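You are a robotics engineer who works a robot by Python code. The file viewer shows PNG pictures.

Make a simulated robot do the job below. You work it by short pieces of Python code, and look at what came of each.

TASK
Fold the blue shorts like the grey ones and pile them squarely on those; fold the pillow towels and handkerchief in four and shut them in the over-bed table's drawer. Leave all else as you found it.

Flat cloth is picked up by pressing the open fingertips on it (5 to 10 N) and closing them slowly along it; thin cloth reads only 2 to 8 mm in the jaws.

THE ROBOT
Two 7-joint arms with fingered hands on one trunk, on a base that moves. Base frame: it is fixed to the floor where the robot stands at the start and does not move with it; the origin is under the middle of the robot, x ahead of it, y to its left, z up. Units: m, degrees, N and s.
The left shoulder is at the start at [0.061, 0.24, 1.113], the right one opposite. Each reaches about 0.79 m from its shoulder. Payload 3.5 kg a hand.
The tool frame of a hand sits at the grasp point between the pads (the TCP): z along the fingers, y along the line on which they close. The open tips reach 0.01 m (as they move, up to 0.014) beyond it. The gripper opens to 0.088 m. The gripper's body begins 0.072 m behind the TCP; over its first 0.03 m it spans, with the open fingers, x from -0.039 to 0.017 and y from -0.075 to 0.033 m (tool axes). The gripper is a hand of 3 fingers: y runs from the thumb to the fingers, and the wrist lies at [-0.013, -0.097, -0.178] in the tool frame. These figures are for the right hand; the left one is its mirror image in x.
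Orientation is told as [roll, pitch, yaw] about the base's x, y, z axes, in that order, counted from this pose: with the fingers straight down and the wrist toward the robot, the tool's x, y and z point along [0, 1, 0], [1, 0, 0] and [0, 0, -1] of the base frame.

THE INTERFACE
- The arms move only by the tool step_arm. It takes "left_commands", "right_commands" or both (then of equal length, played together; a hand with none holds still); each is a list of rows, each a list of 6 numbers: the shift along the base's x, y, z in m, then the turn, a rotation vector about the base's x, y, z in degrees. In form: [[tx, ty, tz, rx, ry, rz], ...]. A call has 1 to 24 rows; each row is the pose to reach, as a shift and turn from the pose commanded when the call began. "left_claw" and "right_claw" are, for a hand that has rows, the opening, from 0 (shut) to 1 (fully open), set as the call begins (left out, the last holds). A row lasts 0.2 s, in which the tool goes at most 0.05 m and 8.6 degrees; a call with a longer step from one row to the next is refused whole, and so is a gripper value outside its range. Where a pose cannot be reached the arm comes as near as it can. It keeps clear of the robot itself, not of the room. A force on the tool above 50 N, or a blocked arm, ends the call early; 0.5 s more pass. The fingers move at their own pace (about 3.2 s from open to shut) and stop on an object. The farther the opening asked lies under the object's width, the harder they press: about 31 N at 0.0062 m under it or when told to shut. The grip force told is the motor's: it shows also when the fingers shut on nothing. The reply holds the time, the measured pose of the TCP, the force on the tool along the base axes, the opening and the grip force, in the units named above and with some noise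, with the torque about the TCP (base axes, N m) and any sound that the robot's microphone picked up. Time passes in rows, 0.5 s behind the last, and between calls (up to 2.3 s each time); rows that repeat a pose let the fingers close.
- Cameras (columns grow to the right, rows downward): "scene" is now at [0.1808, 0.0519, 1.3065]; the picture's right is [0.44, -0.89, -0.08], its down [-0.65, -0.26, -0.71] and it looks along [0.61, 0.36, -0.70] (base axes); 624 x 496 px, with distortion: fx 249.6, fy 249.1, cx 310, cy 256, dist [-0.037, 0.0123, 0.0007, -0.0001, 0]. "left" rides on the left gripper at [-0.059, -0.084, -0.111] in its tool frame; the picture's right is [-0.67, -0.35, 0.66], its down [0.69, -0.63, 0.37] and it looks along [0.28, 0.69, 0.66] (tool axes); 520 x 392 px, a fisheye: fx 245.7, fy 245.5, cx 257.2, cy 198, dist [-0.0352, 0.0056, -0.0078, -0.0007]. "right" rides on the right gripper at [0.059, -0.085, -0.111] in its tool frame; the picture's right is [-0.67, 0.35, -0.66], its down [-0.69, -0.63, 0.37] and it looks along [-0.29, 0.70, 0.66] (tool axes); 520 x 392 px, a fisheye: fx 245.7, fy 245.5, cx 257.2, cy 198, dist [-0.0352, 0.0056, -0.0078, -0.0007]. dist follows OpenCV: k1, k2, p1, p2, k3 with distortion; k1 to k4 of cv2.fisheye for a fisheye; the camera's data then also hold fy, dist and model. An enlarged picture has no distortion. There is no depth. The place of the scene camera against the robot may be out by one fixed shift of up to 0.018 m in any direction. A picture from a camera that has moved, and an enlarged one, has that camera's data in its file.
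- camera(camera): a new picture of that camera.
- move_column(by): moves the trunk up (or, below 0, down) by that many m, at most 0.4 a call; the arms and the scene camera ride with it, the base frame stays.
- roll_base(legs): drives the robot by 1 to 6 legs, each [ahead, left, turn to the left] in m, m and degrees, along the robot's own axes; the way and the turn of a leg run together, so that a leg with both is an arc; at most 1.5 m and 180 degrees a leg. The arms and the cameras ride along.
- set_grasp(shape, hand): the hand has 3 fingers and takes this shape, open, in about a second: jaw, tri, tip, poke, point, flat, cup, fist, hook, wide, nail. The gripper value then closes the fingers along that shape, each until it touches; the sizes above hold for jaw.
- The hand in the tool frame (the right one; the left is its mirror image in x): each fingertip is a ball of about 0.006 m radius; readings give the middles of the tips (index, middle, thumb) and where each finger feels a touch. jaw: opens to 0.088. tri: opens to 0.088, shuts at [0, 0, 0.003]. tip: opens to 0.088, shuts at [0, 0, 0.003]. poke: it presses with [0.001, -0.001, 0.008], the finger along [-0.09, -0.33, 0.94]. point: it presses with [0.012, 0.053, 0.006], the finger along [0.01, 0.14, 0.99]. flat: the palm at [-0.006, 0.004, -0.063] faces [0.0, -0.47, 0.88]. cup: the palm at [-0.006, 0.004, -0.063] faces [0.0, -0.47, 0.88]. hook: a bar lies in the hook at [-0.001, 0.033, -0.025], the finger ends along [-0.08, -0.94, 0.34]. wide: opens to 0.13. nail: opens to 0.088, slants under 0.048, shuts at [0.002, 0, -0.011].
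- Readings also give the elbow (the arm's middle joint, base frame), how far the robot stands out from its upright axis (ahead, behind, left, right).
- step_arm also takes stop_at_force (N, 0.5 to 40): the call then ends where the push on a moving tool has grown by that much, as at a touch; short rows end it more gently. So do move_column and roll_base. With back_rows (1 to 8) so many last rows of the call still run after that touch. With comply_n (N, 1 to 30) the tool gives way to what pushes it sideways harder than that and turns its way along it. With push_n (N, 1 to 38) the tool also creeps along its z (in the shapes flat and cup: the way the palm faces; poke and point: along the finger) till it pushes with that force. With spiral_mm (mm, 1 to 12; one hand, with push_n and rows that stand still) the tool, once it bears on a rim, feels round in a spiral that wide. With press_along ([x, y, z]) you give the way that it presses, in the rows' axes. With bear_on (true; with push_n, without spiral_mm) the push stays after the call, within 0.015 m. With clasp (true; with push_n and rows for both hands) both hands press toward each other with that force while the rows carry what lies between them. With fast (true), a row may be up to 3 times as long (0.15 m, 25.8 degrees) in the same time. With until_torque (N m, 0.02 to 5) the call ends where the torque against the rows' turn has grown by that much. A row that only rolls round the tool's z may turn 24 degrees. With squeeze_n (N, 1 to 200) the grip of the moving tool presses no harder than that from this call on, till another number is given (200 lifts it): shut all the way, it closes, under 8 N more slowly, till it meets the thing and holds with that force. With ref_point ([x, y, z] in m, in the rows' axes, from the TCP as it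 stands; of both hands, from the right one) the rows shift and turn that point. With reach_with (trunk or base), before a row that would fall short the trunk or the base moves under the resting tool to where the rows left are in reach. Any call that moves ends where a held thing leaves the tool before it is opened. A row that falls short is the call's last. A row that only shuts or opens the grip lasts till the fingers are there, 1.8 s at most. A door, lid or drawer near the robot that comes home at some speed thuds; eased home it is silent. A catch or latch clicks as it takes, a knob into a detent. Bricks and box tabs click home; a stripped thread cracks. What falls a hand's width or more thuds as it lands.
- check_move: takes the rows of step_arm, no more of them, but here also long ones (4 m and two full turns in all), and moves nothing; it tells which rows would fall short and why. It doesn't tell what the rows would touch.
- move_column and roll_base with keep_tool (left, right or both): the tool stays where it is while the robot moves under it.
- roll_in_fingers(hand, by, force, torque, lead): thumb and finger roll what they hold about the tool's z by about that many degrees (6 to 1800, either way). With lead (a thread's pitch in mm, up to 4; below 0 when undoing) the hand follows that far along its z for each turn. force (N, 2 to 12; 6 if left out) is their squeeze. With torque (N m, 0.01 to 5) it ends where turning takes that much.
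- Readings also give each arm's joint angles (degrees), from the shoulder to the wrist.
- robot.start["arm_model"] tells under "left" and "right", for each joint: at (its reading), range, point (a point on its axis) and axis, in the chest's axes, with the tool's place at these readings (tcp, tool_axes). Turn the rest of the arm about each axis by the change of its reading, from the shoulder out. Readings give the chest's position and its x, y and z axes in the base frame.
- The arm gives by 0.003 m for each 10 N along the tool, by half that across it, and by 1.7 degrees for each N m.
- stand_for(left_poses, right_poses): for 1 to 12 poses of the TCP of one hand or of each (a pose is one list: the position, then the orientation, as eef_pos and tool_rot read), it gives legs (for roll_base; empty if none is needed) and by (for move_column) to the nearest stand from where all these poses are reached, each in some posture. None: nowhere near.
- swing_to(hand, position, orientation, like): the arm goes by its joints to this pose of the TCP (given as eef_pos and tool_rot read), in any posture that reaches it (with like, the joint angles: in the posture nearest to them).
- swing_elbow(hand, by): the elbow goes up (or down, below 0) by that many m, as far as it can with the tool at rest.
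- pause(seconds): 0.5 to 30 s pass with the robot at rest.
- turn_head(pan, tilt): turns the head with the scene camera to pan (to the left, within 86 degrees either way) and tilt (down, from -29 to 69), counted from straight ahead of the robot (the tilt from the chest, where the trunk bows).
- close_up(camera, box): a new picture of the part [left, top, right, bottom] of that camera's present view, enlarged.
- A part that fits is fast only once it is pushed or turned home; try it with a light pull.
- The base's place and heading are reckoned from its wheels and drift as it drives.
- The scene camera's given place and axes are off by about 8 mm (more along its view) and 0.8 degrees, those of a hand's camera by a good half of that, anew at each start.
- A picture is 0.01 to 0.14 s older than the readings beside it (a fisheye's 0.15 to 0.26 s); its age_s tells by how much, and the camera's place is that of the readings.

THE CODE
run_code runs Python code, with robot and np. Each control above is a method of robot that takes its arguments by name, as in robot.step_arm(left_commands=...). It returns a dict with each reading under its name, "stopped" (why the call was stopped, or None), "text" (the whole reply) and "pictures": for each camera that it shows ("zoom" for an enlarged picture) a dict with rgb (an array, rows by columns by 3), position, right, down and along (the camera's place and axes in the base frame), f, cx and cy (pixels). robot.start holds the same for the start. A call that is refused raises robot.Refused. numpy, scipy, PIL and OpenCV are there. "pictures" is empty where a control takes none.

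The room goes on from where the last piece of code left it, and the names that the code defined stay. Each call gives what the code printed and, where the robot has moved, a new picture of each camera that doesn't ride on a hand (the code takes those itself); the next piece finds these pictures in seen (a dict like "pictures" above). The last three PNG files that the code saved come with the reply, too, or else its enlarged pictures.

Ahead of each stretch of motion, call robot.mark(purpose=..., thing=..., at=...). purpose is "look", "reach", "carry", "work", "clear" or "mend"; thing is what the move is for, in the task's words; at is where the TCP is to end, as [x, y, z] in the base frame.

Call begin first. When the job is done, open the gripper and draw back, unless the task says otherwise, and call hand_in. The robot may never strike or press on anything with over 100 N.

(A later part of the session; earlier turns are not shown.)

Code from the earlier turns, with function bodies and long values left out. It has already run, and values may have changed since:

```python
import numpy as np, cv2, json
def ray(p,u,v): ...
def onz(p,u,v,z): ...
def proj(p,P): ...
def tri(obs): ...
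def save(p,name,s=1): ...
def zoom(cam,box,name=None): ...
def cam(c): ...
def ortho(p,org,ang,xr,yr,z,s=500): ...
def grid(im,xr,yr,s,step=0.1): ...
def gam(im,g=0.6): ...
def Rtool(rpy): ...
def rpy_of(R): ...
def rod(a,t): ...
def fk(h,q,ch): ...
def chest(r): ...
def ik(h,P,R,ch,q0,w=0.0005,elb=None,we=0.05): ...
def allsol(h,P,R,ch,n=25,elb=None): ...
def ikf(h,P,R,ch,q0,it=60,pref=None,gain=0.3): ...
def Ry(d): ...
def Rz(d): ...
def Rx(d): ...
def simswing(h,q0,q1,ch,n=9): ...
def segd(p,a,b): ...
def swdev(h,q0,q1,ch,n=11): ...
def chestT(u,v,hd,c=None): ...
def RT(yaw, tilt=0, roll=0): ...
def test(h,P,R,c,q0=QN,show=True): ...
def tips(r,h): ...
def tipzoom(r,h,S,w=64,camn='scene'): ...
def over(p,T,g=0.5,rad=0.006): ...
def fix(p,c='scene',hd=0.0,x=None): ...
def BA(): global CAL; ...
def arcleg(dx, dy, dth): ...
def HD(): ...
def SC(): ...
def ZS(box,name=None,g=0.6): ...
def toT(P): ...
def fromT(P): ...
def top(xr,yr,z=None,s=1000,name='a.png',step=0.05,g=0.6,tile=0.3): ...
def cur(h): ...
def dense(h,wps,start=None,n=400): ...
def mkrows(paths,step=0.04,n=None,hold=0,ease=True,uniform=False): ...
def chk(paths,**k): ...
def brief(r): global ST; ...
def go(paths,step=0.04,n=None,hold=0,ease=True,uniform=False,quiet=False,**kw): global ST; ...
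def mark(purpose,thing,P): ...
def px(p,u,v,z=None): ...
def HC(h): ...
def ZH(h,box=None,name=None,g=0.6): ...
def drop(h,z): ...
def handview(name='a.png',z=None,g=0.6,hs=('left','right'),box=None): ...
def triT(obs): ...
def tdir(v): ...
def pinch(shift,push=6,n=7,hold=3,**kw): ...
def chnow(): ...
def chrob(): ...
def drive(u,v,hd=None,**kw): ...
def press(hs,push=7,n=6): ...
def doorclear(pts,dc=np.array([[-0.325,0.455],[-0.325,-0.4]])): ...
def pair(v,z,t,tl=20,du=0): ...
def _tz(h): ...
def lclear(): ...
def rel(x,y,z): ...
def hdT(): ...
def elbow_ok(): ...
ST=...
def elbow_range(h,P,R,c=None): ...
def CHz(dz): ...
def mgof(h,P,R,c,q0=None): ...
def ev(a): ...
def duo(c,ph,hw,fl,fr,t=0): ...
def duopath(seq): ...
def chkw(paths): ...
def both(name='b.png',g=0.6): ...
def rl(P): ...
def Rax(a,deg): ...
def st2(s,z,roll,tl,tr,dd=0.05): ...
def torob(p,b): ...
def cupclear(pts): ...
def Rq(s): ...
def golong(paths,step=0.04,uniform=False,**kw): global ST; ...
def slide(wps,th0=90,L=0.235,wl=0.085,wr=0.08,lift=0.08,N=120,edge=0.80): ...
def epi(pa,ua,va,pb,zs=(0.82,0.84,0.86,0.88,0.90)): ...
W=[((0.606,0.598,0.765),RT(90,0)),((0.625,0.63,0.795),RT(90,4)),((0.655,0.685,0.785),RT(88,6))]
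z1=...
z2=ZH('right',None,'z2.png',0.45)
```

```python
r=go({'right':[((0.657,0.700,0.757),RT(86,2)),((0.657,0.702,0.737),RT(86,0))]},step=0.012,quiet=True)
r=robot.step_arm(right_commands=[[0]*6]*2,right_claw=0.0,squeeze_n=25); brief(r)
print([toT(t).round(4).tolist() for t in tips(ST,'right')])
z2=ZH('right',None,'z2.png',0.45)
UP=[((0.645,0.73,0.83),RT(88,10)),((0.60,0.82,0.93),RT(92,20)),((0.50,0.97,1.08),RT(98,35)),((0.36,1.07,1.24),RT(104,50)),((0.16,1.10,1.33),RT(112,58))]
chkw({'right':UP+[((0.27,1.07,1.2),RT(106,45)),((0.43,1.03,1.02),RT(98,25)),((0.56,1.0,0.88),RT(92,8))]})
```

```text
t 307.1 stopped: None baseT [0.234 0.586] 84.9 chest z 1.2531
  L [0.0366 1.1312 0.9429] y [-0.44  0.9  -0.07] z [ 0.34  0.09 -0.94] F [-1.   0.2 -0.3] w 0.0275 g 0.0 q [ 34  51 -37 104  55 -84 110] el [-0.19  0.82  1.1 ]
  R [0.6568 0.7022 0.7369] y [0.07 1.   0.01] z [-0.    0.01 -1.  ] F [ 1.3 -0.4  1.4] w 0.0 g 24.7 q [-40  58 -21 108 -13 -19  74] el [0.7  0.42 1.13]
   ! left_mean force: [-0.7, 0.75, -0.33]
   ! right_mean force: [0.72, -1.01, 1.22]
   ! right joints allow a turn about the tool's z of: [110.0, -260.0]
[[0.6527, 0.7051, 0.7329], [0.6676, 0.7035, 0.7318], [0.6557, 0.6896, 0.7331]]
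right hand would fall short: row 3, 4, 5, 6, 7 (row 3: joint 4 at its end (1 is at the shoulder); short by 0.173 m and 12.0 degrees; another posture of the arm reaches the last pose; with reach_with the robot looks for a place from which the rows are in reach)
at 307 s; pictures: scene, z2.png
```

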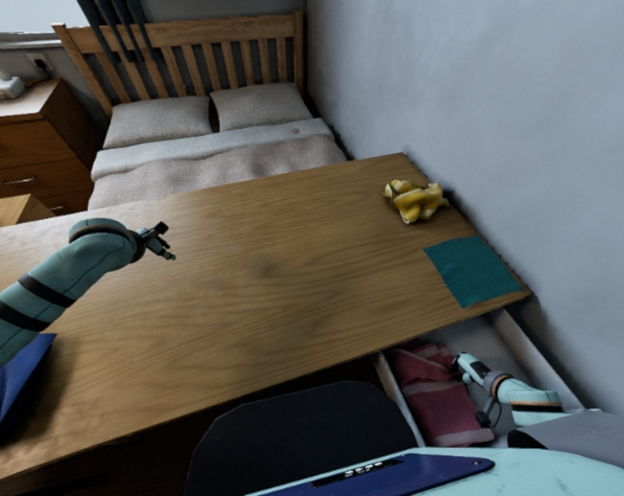

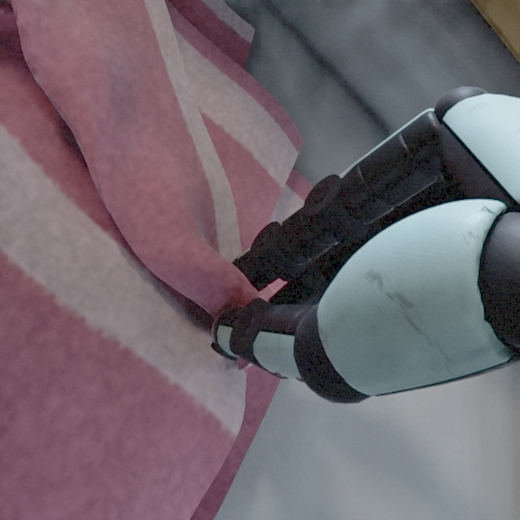

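```python
UP=[((0.655,0.74,0.83),RT(86,8)),((0.64,0.87,0.92),RT(86,14)),((0.58,1.05,1.03),RT(88,26)),((0.42,1.16,1.19),RT(96,42)),((0.18,1.15,1.31),RT(108,54))]
DN=[((0.28,1.12,1.19),RT(104,42)),((0.43,1.07,1.02),RT(98,24)),((0.57,1.02,0.88),RT(92,8))]
for P,R in UP+DN: print(P,elbow_range('right',P,R)[0])
chkw({'right':UP+DN})
q=np.array(ST['right_joint angles'])
for P,R in UP+DN:
    q,e,a,pts=test('right',P,R,chnow(),q)
```

```text
(0.655, 0.74, 0.83) 0.326
(0.64, 0.87, 0.92) 0.29
(0.58, 1.05, 1.03) 0.332
(0.42, 1.16, 1.19) 0.378
(0.18, 1.15, 1.31) 0.437
(0.28, 1.12, 1.19) 0.37
(0.43, 1.07, 1.02) 0.34
(0.57, 1.02, 0.88) 0.392
every row is in reach
  right [0.655 0.74  0.83 ] err 0.000 0.0 mg 18 [-48  69 -12 124 -18 -26  90] el [0.73 0.42 1.19]
  right [0.64 0.87 0.92] err 0.000 0.0 mg 12 [-25  82 -15 132   8 -42  91] el [0.77 0.52 1.21]
  right [0.58 1.05 1.03] err 0.000 0.0 mg 20 [ 19  69 -28 123  32 -60  78] el [0.76 0.65 1.15]
  right [0.42 1.16 1.19] err 0.000 0.0 mg 30 [ 52  45 -34 113  32 -74  74] el [0.66 0.81 1.14]
  right [0.18 1.15 1.31] err 0.000 0.0 mg 41 [ 77  18 -45  98  23 -79  82] el [0.5 0.9 1.2]
  right [0.28 1.12 1.19] err 0.000 0.0 mg 28 [ 59  29 -43 115  29 -86  81] el [0.58 0.85 1.13]
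  right [0.43 1.07 1.02] err 0.000 0.0 mg 22 [ 34  48 -41 122  33 -75  76] el [0.69 0.74 1.09]
  right [0.57 1.02 0.88] err 0.000 0.0 mg 34 [ 21  62 -43 109  37 -53  67] el [0.74 0.67 1.11]
at 307 s; pictures: scene
```

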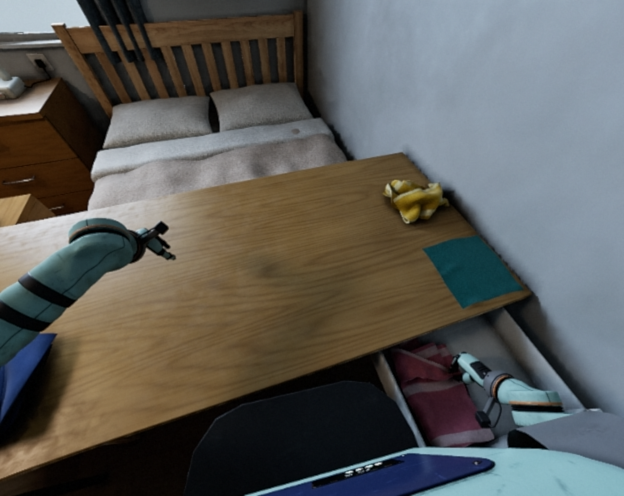

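```python
UP=[((0.648,0.745,0.83),RT(86,8)),((0.62,0.88,0.92),RT(86,14)),((0.55,1.06,1.03),RT(88,26)),((0.40,1.16,1.19),RT(96,42)),((0.18,1.15,1.33),RT(108,54))]
PL=[((-0.13,1.05,0.98),RT(92,0))]
if chkw({'right':UP}) and chkw({'left':PL}):
    mark('mend','pink pillow towel',(0.18,1.15,1.33))
    r=golong({'right':UP,'left':PL},step=0.04,left_claw=0.5)
    both('b.png')
```

```text
every row is in reach
every row is in reach
t 314.7 stopped: None baseT [0.234 0.586] 84.9 chest z 1.2518
  L [-0.1317  1.0507  0.9799] y [-0.04  1.    0.  ] z [ 0.  0. -1.] F [-0.   0.2 -0.4] w 0.0435 g 0.0 q [ 16  86 -28 117  66 -60  71] el [-0.29  0.72  1.23]
  R [0.1799 1.1496 1.3298] y [-0.19  0.56  0.81] z [-0.25  0.77 -0.59] F [-0.3 -1.5  1.3] w 0.0 g 24.9 q [ 77  16 -39  99  25 -82  76] el [0.49 0.9  1.2 ]
   ! left joints allow a turn about the tool's z of: [280.0, -70.0]
   ! right joints allow a turn about the tool's z of: [50.0, -60.0]
at 315 s; pictures: scene, b.png
```

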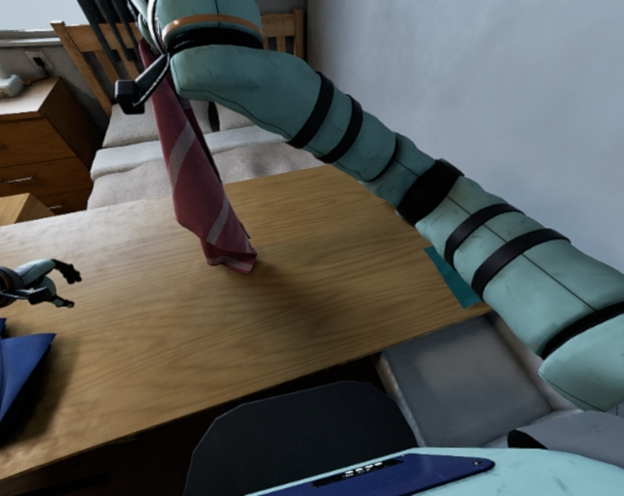

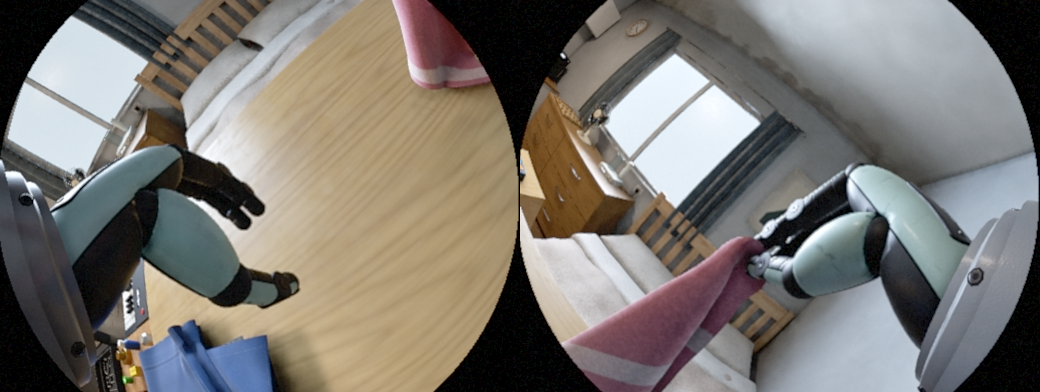

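```python
z1=ZS([110,40,310,290],'z1.png',0.55)
z3=ZS([165,185,275,285],'z3.png',0.5)
z2=ZH('left',[370,0,510,120],'z2.png',0.55)
```

```text
at 319 s; pictures: z1.png, z3.png, z2.png
```

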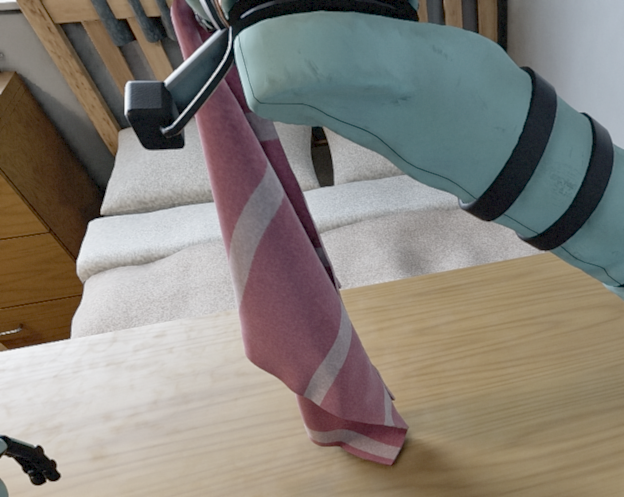

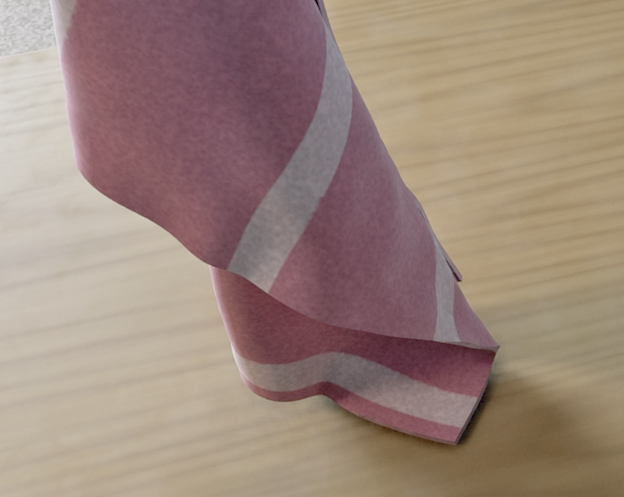

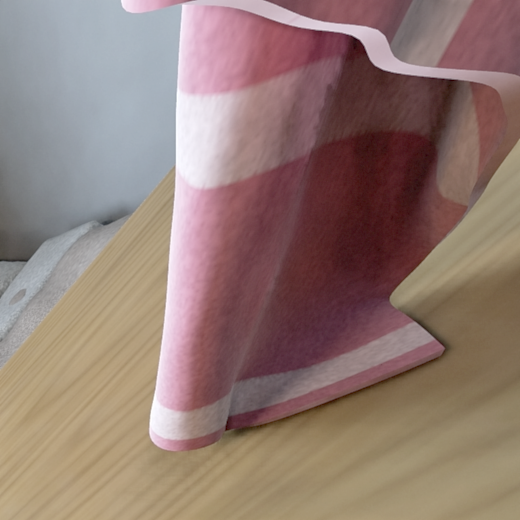

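```python
LAY=[((0.31,1.17,1.375),RT(104,56)),((0.43,1.18,1.345),RT(100,54)),((0.37,1.15,1.23),RT(103,46)),((0.22,1.08,1.04),RT(112,28)),((0.09,1.015,0.89),RT(118,12)),((0.035,0.99,0.853),RT(120,8))]
if chkw({'right':LAY}):
    mark('mend','pink pillow towel',(0.035,0.99,0.853))
    r=golong({'right':LAY},step=0.04)
    top((-0.15,0.7),(0.75,1.45),0.83,1100,'top.png')
    both('b.png')
```

```text
every row is in reach
t 325.8 stopped: None baseT [0.234 0.586] 84.9 chest z 1.252
  L [-0.1317  1.0505  0.9799] y [-0.04  1.    0.  ] z [ 0.  0. -1.] F [-1.4 -1.5  0.4] w 0.0435 g 0.1 q [ 16  86 -28 117  66 -60  71] el [-0.29  0.72  1.23]
  R [0.0345 0.9898 0.8536] y [-0.49  0.86  0.13] z [-0.07  0.12 -0.99] F [ 0.5  0.1 -0.2] w 0.0 g 24.6 q [ 59  -9 -80  65  30 -67  86] el [0.38 0.83 1.08]
   ! right joints allow a turn about the tool's z of: [10.0, -40.0]
at 326 s; pictures: scene, top.png, b.png
```

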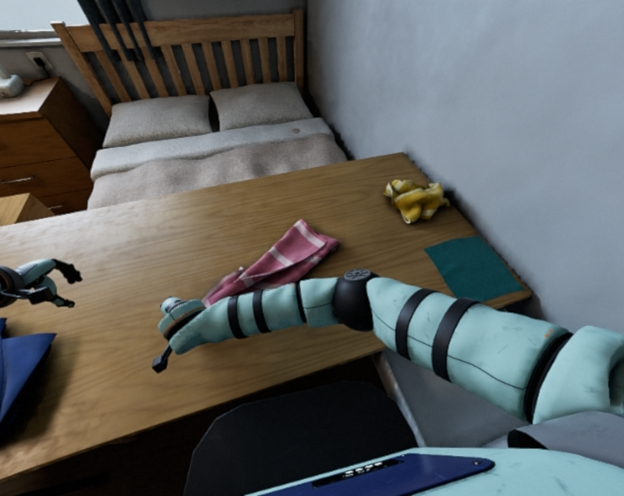

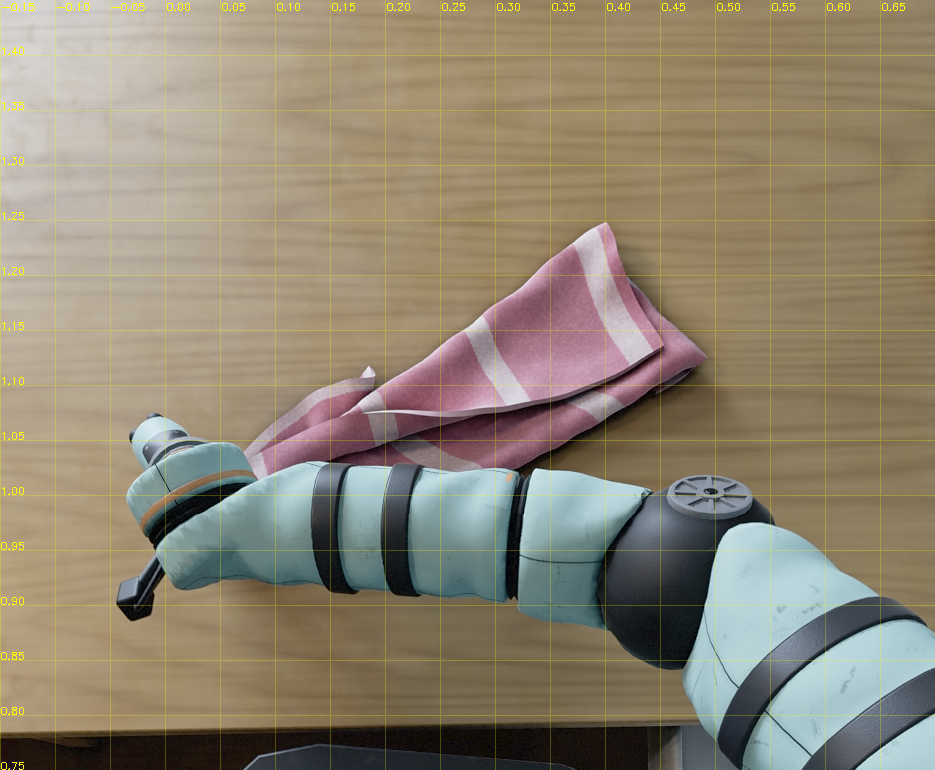

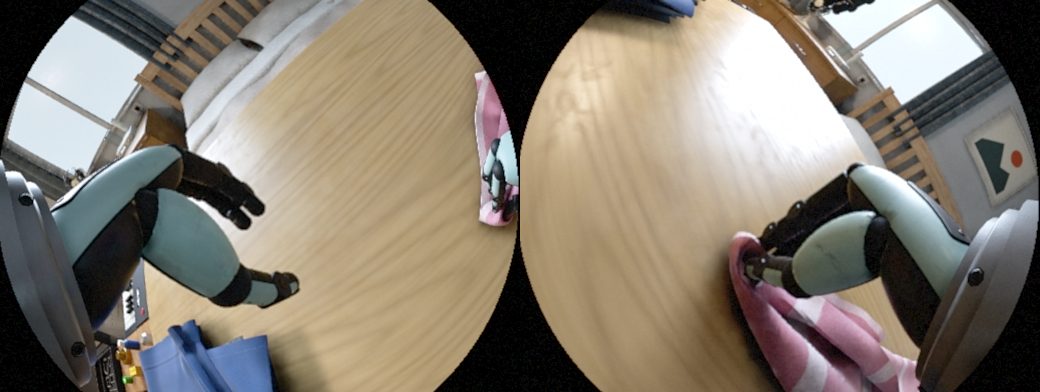

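```python
mark('mend','pink pillow towel',(0.42,1.10,0.93))
P0,R0=cur('right')
r=go({'right':[(P0+np.array([-0.004,0,-0.008]),R0)]},n=5,right_claw=0.5,quiet=True)
r=go({'right':[((0.03,0.985,0.89),RT(118,8)),((0.16,1.01,0.945),RT(112,8)),((0.41,1.07,0.935),RT(108,12))]},step=0.035)
top((-0.1,0.6),(0.85,1.35),0.835,1400,'top.png')
both('b.png')
```

```text
t 330.6 stopped: None baseT [0.234 0.586] 84.9 chest z 1.2519
  L [-0.131   1.0505  0.9802] y [-0.03  1.    0.  ] z [ 0.  0. -1.] F [-0.5 -0.4 -0.1] w 0.0435 g 0.0 q [ 15  86 -28 117  66 -60  70] el [-0.29  0.72  1.23]
  R [0.4117 1.0697 0.9351] y [-0.31  0.93  0.21] z [-0.07  0.2  -0.98] F [-0.7 -0.7  0.8] w 0.044 g 0.0 q [ 59  57 -78 111  34 -53  85] el [0.69 0.8  1.18]
   ! right joints allow a turn about the tool's z of: [110.0, -320.0]
at 331 s; pictures: scene, top.png, b.png
```

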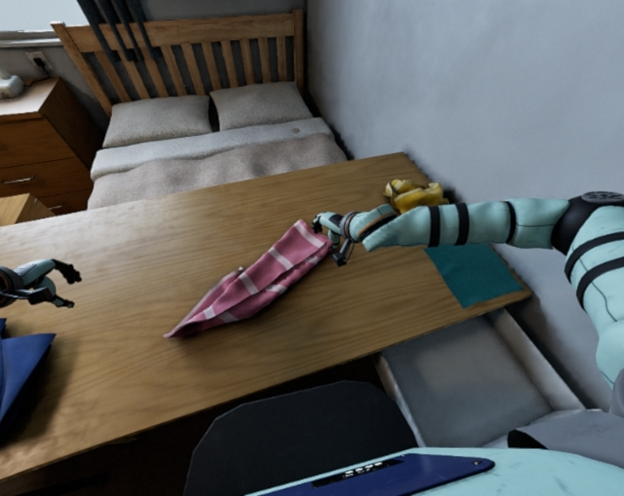

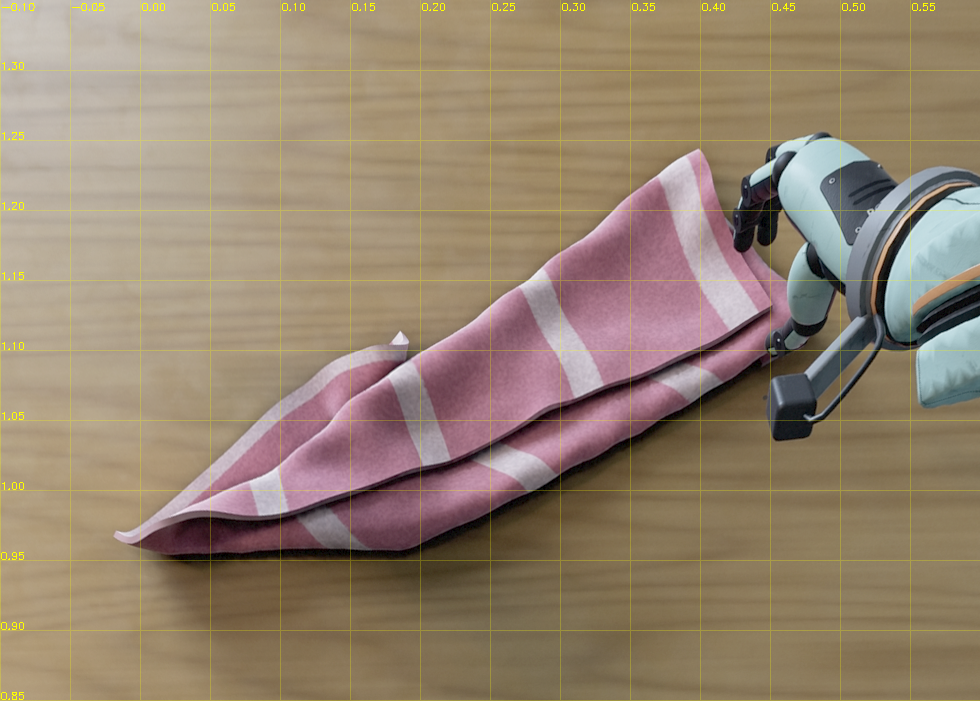

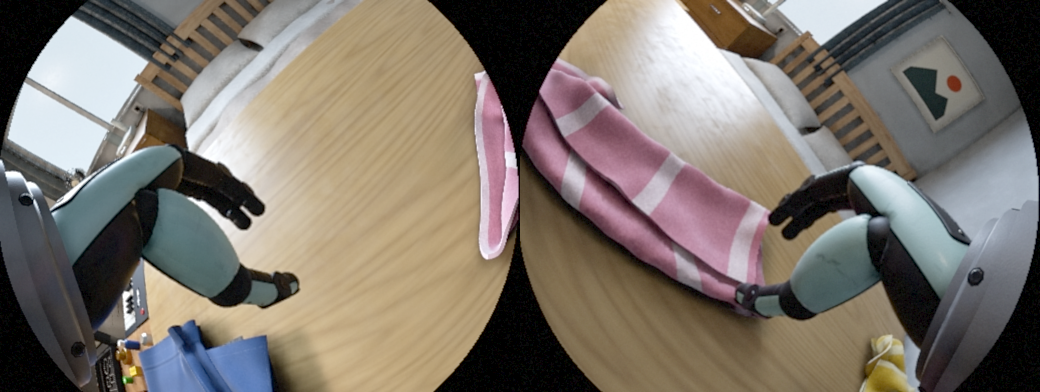

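```python
z1=ZS([150,280,250,360],None,0.5); z3=ZS([275,205,365,277],None,0.5)
zl=ZH('left',[430,160,520,280],None,0.6); zr=ZH('right',[130,170,280,330],None,0.5)
save(np.hstack([gam(z1['rgb'],0.5),gam(zl['rgb'],0.7)[:z1['rgb'].shape[0]]]),'z1.png')
save(np.hstack([gam(z3['rgb'],0.5),gam(zr['rgb'],0.5)[:z3['rgb'].shape[0]]]),'z3.png')
print(z1['rgb'].shape,zl['rgb'].shape)
```

```text
(497, 624, 3) (520, 520, 3)
at 331 s; pictures: z1.png, z3.png
```

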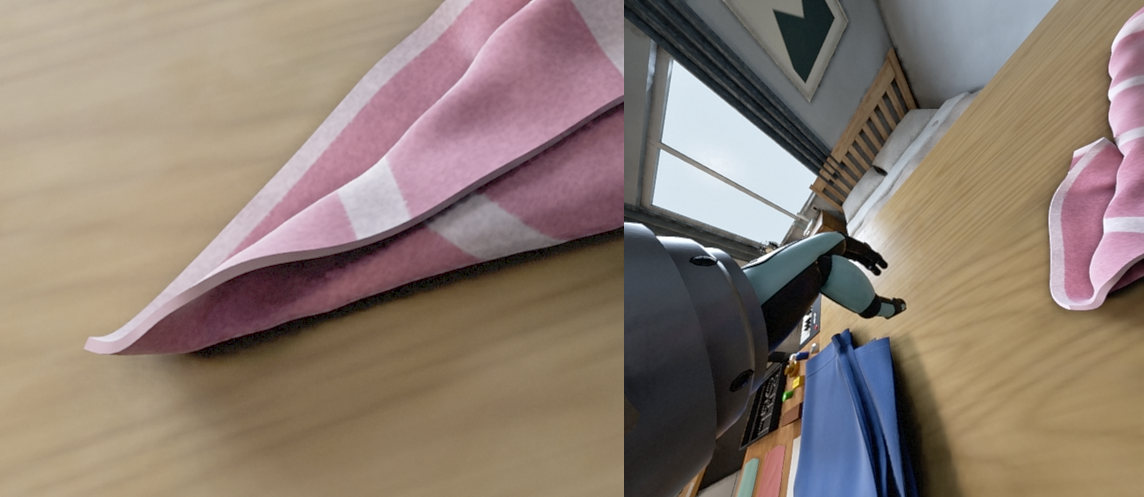

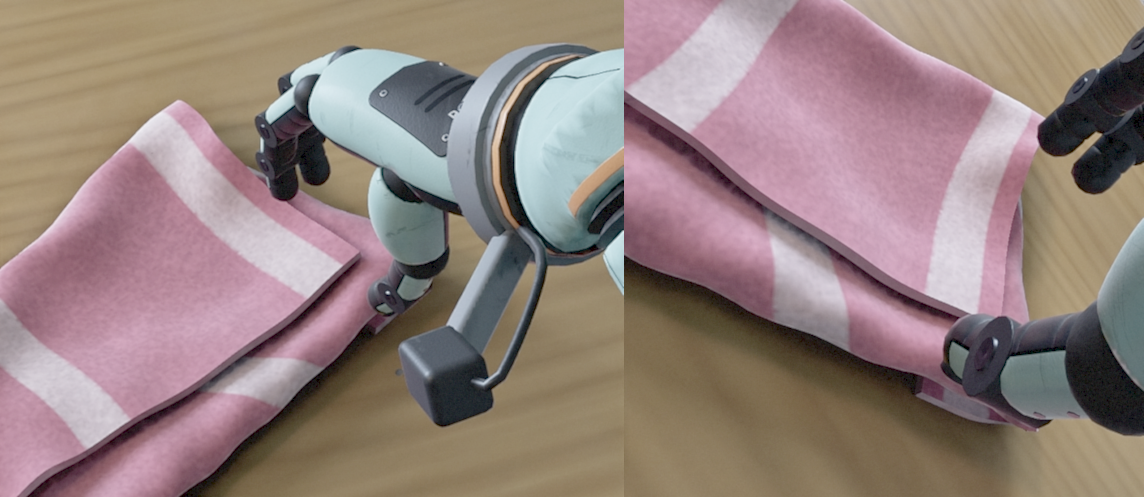

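```python
for nm,a,b in [('stripe in/edge',(303,301),(926-624,297)),('stripe2 edge R',(131,422),(688-624,136)),('far fold stripe in',(130,141),(993-624,92)),('lower stripe R',(322,368),(848-624,346)),('lower stripe L',(280,407),(774-624,320))]:
    P,r=triT([(z3,*a),(zr,*b)]); print(nm,P.round(3),r.round(4))
print('corner',px(z3,359,256,0.845))
zl=ZH('left',[455,180,510,275],'zl.png',0.8)
for nm,a,b in [('tip',(88,345),(1072-624,306))]:
    pass
```

```text
stripe in/edge [0.426 1.126 0.82 ] [0.0031 0.0031]
stripe2 edge R [0.333 1.082 0.824] [0.0016 0.0016]
far fold stripe in [0.373 1.231 0.829] [0.0015 0.0015]
lower stripe R [0.424 1.098 0.805] [0.0014 0.0014]
lower stripe L [0.4   1.083 0.804] [0.0006 0.0006]
corner [0.4471 1.1227 0.845 ]
at 331 s; pictures: zl.png
```

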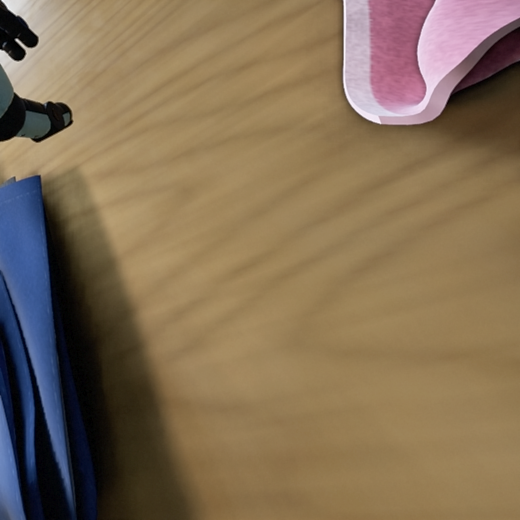

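```python
print(triT([(z1,86,346),(zl,381,122)]))
def match(pa,a,pb,curve):
    c=np.array(curve,float); s=np.r_[0,np.cumsum(np.linalg.norm(np.diff(c,axis=0),axis=1))]; best=None
    for t in np.linspace(0,s[-1],80):
        b=[np.interp(t,s,c[:,0]),np.interp(t,s,c[:,1])]; P,r=triT([(pa,*a),(pb,*b)])
        if best is None or r[0]<best[1]: best=(P,r[0],b)
    return best
cv=[(381,122),(415,120),(436,108),(445,85),(465,60),(490,35),(519,18)]
for a in [(110,347),(135,333),(160,315),(200,288),(240,265),(290,253)]:
    P,r,b=match(z1,a,zl,cv); print(a,P.round(3),round(r,4),np.round(b))
cv=[(381,122),(358,112),(345,90),(344,50),(346,0)]
for a in [(110,335),(140,312),(180,275),(230,225)]:
    P,r,b=match(z1,a,zl,cv); print('hem',a,P.round(3),round(r,4),np.round(b))
```

```text
(array([-0.0059,  0.9557,  0.8611]), array([0.0002, 0.0002]))
(110, 347) [0.003 0.952 0.863] 0.0 [414. 120.]
(135, 333) [0.014 0.953 0.867] 0.0001 [437. 106.]
(160, 315) [0.022 0.958 0.866] 0.0002 [444.  89.]
(200, 288) [0.037 0.963 0.868] 0.0001 [463.  63.]
(240, 265) [0.051 0.968 0.868] 0.0 [487.  38.]
(290, 253) [0.068 0.97  0.863] 0.0003 [519.  18.]
hem (110, 335) [-0.004  0.964  0.846] 0.0001 [357. 111.]
hem (140, 312) [0.003 0.974 0.838] 0.0001 [347.  94.]
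hem (180, 275) [0.017 0.987 0.835] 0.0002 [344.  68.]
hem (230, 225) [0.035 1.003 0.834] 0.0001 [345.  36.]
at 331 s; pictures: none, as the robot has not moved
```

```python
zr0=zr
W={'left':[((-0.05,0.975,0.94),RT(98,8)),((0.02,0.948,0.892),RT(102,15))],'right':[((0.424,1.118,0.892),RT(120,25))]}
if chkw({'left':W['left']}) and chkw({'right':W['right']}):
    mark('reach','pink pillow towel',(0.425,1.125,0.85))
    r=go(W,step=0.025,left_claw=0.42,right_claw=0.42)
    hv=handview('a.png',z=0.85)
    for h in ('left','right'): print(h,[toT(t).round(4).tolist() for t in tips(ST,h)])
```

```text
every row is in reach
every row is in reach
t 333.7 stopped: None baseT [0.234 0.586] 84.9 chest z 1.2525
  L [0.019  0.9477 0.8917] y [-0.2   0.95  0.25] z [-0.06  0.25 -0.97] F [-0.8  1.   0.9] w 0.036 g 0.1 q [   3   51  -44  135   14 -100  110] el [-0.22  0.67  1.04]
  R [0.4239 1.1173 0.8915] y [-0.45  0.79  0.42] z [-0.21  0.37 -0.91] F [ 0.8 -1.4  2.2] w 0.0348 g 0.1 q [ 48  52 -71  91   5 -19  76] el [0.69 0.78 1.13]
   ! left joints allow a turn about the tool's z of: [110.0, -80.0]
   ! right joints allow a turn about the tool's z of: [150.0, -280.0]
left [[0.0185, 0.9725, 0.8936], [0.0045, 0.9686, 0.8947], [0.0242, 0.9243, 0.8829]]
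right [[0.4082, 1.1353, 0.8984], [0.4205, 1.1424, 0.8989], [0.4338, 1.0992, 0.878]]
at 334 s; pictures: scene, a.png
```

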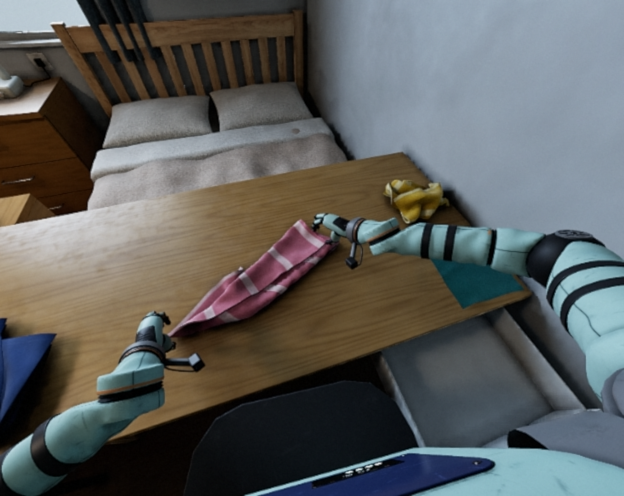

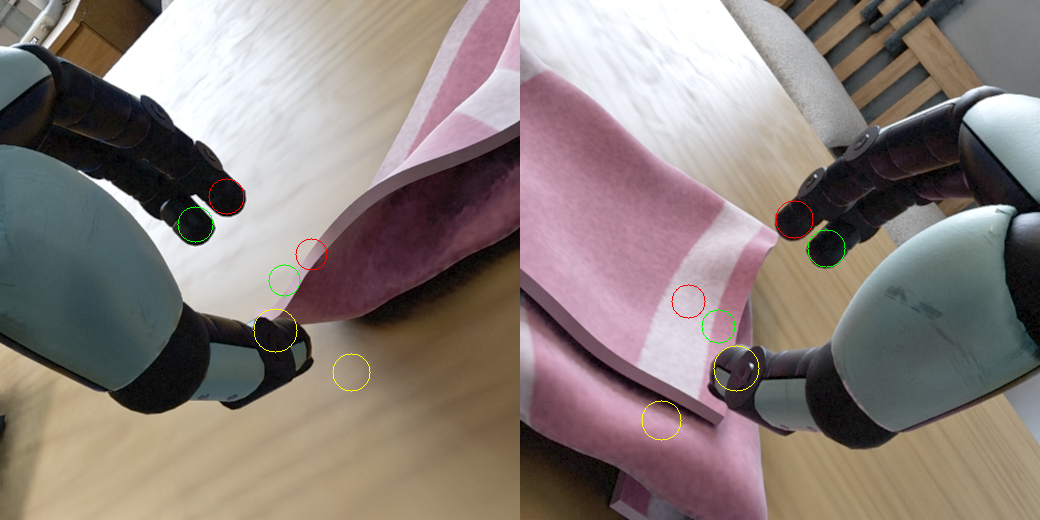

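```python
zr1=hv[1]
print('stripe in',triT([(zr0,926-624,297),(zr1,638-520,366)]),triT([(z3,303,301),(zr1,638-520,366)]))
print('corner',triT([(z3,359,255),(zr1,724-520,416)]))
print('far stripe',triT([(z3,130,141),(zr1,726-520,203)]),triT([(zr0,993-624,92),(zr1,726-520,203)]))
print('lower stripe R',triT([(zr0,848-624,346),(zr1,534-520,425)]))
ZH('right',[190,245,280,335],'zr.png',0.5);
```

```text
stripe in (array([0.42  , 1.0975, 0.8557]), array([0.0015, 0.0015])) (array([0.4175, 1.1092, 0.8419]), array([0.0009, 0.0009]))
corner (array([0.4438, 1.1158, 0.8547]), array([0.0003, 0.0003]))
far stripe (array([0.3688, 1.2208, 0.8385]), array([0.0007, 0.0007])) (array([0.3738, 1.2039, 0.8482]), array([0.0017, 0.0017]))
lower stripe R (array([0.4177, 1.0777, 0.8381]), array([0.0007, 0.0007]))
at 334 s; pictures: zr.png
```

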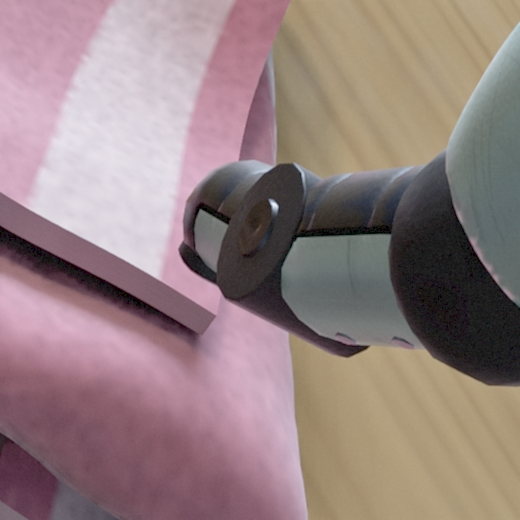

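```python
d=ev(120)
A=np.array([0.4255,1.1135,0.854])
r=go({'left':[((0.023,0.953,0.872),None),((0.025,0.958,0.856),None),((0.025,0.959,0.854),None)],'right':[(A+np.array([0,0,0.016]),None),(A,None),(A+0.019*d+np.array([0,0,0.002]),None)]},n=12,uniform=True,ease=False)
hv=handview('a.png')
for h in ('left','right'): print(h,[toT(t).round(4).tolist() for t in tips(ST,h)])
```

```text
t 336.6 stopped: None baseT [0.234 0.586] 84.9 chest z 1.2521
  L [0.0254 0.9591 0.8536] y [-0.2   0.95  0.25] z [-0.06  0.25 -0.97] F [-1.2 -0.2  0.5] w 0.036 g 0.1 q [  5  48 -48 127   8 -94 111] el [-0.21  0.68  1.04]
  R [0.4155 1.1304 0.8567] y [-0.45  0.79  0.42] z [-0.21  0.37 -0.91] F [ 1.1 -1.9  0.8] w 0.0348 g 0.1 q [ 46  45 -70  82   1 -14  73] el [0.66 0.79 1.1 ]
   ! left joints allow a turn about the tool's z of: [320.0, -80.0]
   ! right joints allow a turn about the tool's z of: [150.0, -290.0]
left [[0.0249, 0.984, 0.8555], [0.0109, 0.98, 0.8566], [0.0306, 0.9357, 0.8448]]
right [[0.3997, 1.1484, 0.8636], [0.412, 1.1555, 0.8642], [0.4254, 1.1123, 0.8432]]
at 337 s; pictures: scene, a.png
```

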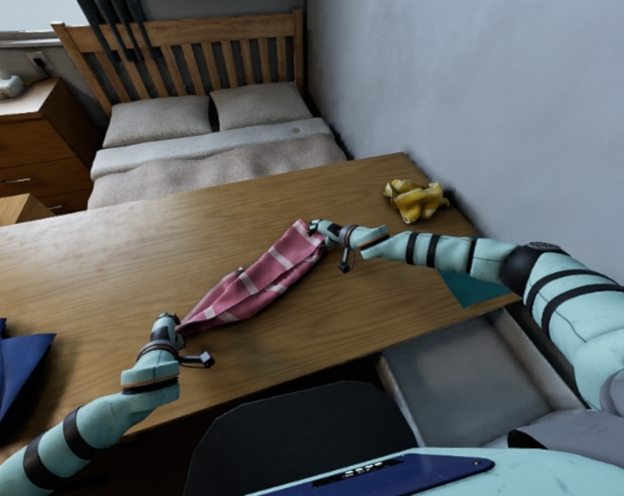

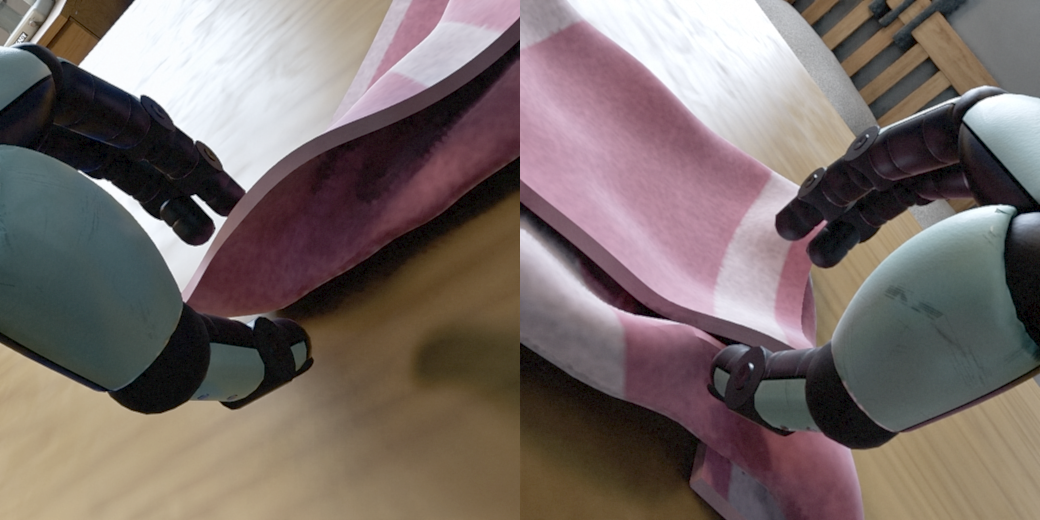

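```python
zr2=ZH('right',[190,215,290,315],'zr.png',0.5)
z3=ZS([290,208,345,252],'z3.png',0.5)
print(triT([(z3,0,0),(zr2,0,0)])[1])
```

```text
[0.0582 0.0582]
at 337 s; pictures: zr.png, z3.png
```

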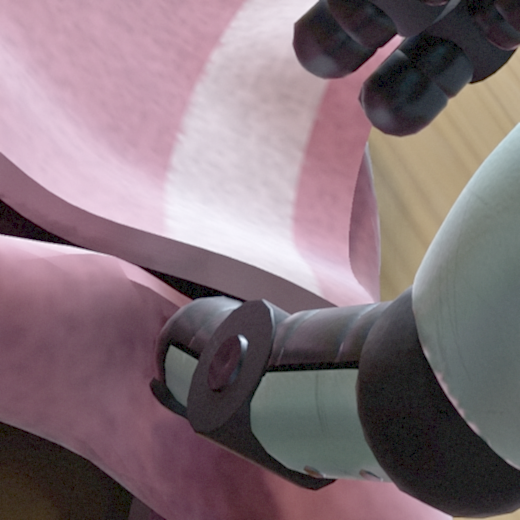

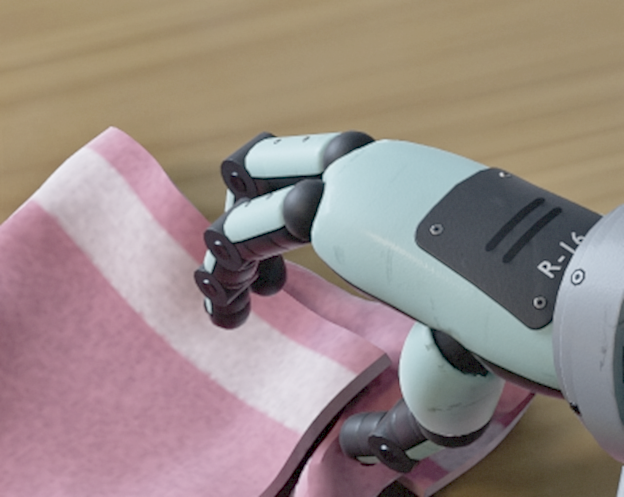

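```python
print(triT([(z3,303,436),(zr2,166,236)]),triT([(z3,357,374),(zr2,312,292)]))
print('corner', px(z3,388,353,0.865), 'ridge', match(z3,(310,455),zr2,[(0,238),(100,255),(150,275),(190,298)]))
# check of the pair on a known point: the index tip
print('index tip',triT([(z3,229,306),(zr2,328,45)]),toT(tips(ST,'right')[0]))
```

```text
(array([0.4122, 1.1141, 0.8454]), array([0.0007, 0.0007])) (array([0.4288, 1.1239, 0.8528]), array([0.0019, 0.0019]))
corner [0.437  1.1201 0.865 ] ridge (array([0.4135, 1.1106, 0.8418]), np.float64(0.0001), [np.float64(140.75921444316495), np.float64(271.30368577726597)])
index tip (array([0.4015, 1.1481, 0.8626]), array([0.001, 0.001])) [0.3997 1.1484 0.8636]
at 337 s; pictures: none, as the robot has not moved
```

```python
r=go({'right':[((0.4135,1.133,0.847),RT(120,-7))]},n=6)
print([toT(t).round(4).tolist() for t in tips(ST,'right')])
zr2=ZH('right',[180,195,300,315],'zr.png',0.5)
z3=ZS([290,208,345,252],'z3.png',0.5)
```

```text
t 338.4 stopped: None baseT [0.234 0.586] 84.9 chest z 1.2525
  L [0.0252 0.959  0.8535] y [-0.2   0.95  0.25] z [-0.06  0.25 -0.97] F [-2.1  0.8 -0.5] w 0.036 g 0.2 q [  5  48 -48 127   8 -94 111] el [-0.21  0.68  1.04]
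  R [0.4135 1.1334 0.847 ] y [-0.5   0.86 -0.12] z [ 0.06 -0.11 -0.99] F [-0.2 -0.6 -0.2] w 0.035 g 0.1 q [  96   23 -146   67   27    5  109] el [0.51 0.91 1.27]
   ! right joints allow a turn about the tool's z of: [0.0, -50.0]
[[0.3976, 1.1513, 0.8404], [0.4092, 1.1591, 0.8402], [0.4255, 1.1119, 0.8465]]
at 338 s; pictures: scene, zr.png, z3.png
```

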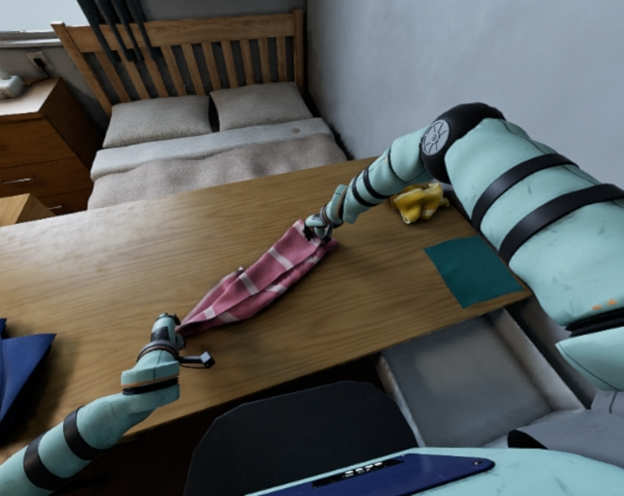

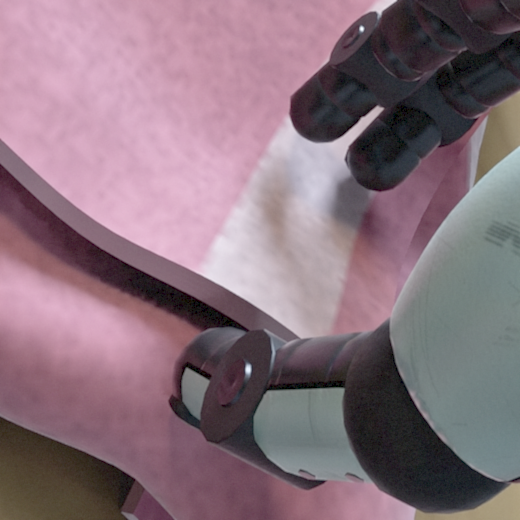

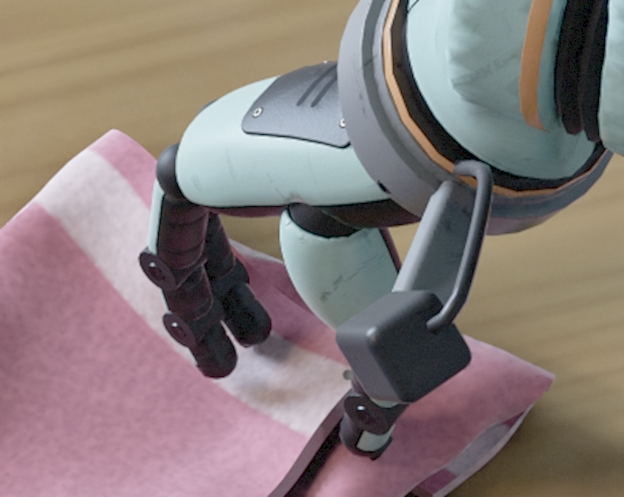

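```python
PR=cur('right')[0]; PLf=cur('left')[0]
d=ev(120)
r=go({'right':[(PR+np.array([0,0,-0.003])+0.002*d,None),(PR+0.006*d+np.array([0,0,-0.002]),None),(PR+0.008*d+np.array([0,0,0.002]),None)],'left':[(PLf,None),(PLf+np.array([0,0.001,0]),None),(PLf+np.array([0,0.002,0]),None)]},n=8,hold=2,uniform=True,ease=False,left_claw=0,right_claw=0,squeeze_n=200)
for h in ('left','right'):
    T=tips(ST,h); print(h,[toT(t).round(4).tolist() for t in T], np.linalg.norm(T[:2].mean(0)-T[2]).round(4))
hv=handview('a.png')
```

```text
t 341.6 stopped: None baseT [0.234 0.586] 84.9 chest z 1.2525
  L [0.0257 0.9608 0.8537] y [-0.2   0.95  0.25] z [-0.06  0.25 -0.97] F [-1.7 -0.8  0.3] w 0.0 g 31.3 q [  5  48 -48 126   8 -94 111] el [-0.21  0.68  1.04]
  R [0.4089 1.1397 0.849 ] y [-0.5   0.86 -0.12] z [ 0.06 -0.11 -0.99] F [-0.1 -0.3  0.4] w 0.0 g 31.1 q [  96   21 -147   65   28    7  110] el [0.5  0.91 1.27]
   ! left_mean force: [-1.39, 0.37, -0.03]
   ! right_mean force: [-0.22, -0.28, 0.24]
   ! left joints allow a turn about the tool's z of: [320.0, -80.0]
   ! right joints allow a turn about the tool's z of: [0.0, -40.0]
left [[0.0299, 0.9617, 0.8504], [0.0151, 0.9629, 0.8507], [0.0268, 0.9551, 0.8501]] 0.0084
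right [[0.403, 1.137, 0.846], [0.4158, 1.1452, 0.8462], [0.4123, 1.1307, 0.8464]] 0.0108
at 342 s; pictures: scene, a.png
```

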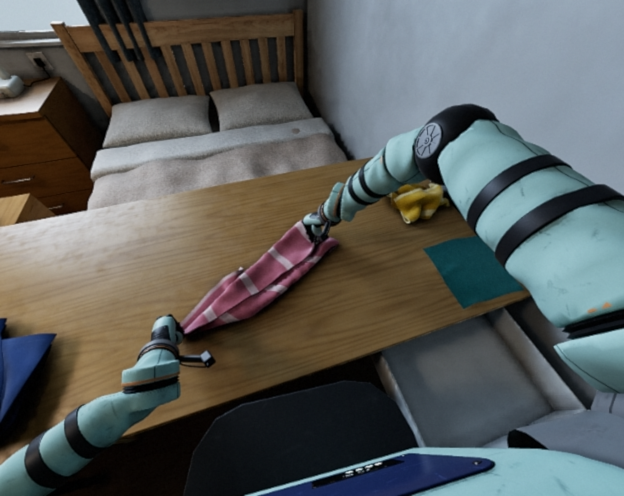

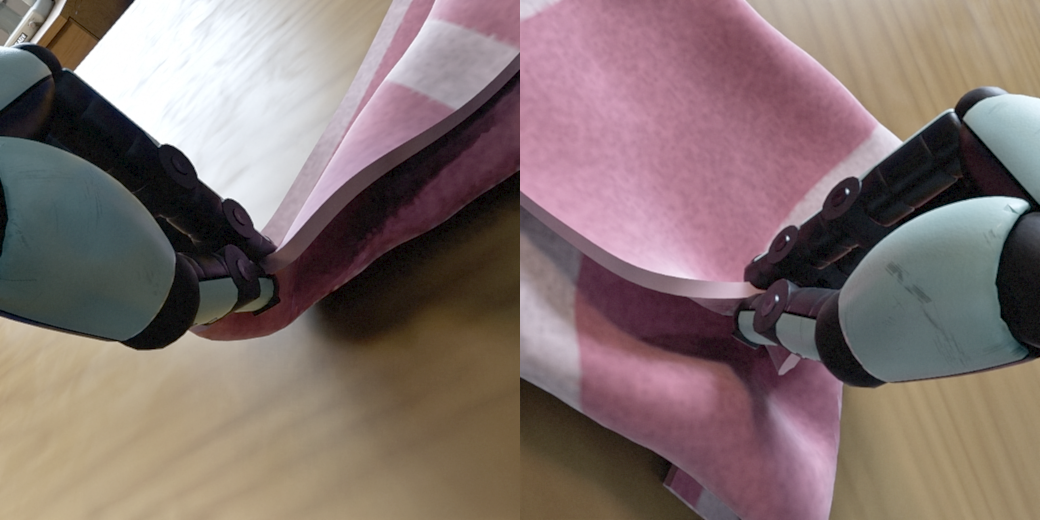

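```python
PLf,RL=cur('left'); PR,RR=cur('right')
print(np.linalg.norm(PR-PLf), np.degrees(np.arctan2(*(PR-PLf)[[1,0]])))
A=lambda *x: np.array(x,float)
seq=[duo(A(0.22,1.06,0.92),22,0.213,103,110,10),duo(A(0.225,1.12,1.04),11,0.216,97,99,24),duo(A(0.23,1.20,1.18),0,0.218,90,90,36)]
pp=duopath(seq)
if chkw(pp):
    mark('work','pink pillow towel',(0.448,1.20,1.18))
    r=golong(pp,step=0.03,uniform=True)
    both('b.png')
    ZS([130,60,400,290],'z1.png',0.55)
```

```text
0.4228618450510757 25.017844641594664
every row is in reach
t 345.4 stopped: None baseT [0.234 0.586] 84.9 chest z 1.2527
  L [0.012  1.2007 1.1803] y [-0.    0.81  0.59] z [-0.    0.59 -0.81] F [-0.3  2.3 -0.4] w 0.0 g 31.2 q [ 45  58 -26 113  41 -81  78] el [-0.2   0.84  1.16]
  R [0.4483 1.2007 1.1793] y [-0.    0.81  0.58] z [ 0.    0.58 -0.81] F [ 0.6 -2.3  0. ] w 0.0 g 30.6 q [ 111   59 -113  104   34  -55  126] el [0.64 0.83 1.39]
   ! left joints allow a turn about the tool's z of: [280.0, -140.0]
   ! right joints allow a turn about the tool's z of: [60.0, -340.0]
at 346 s; pictures: scene, b.png, z1.png
```

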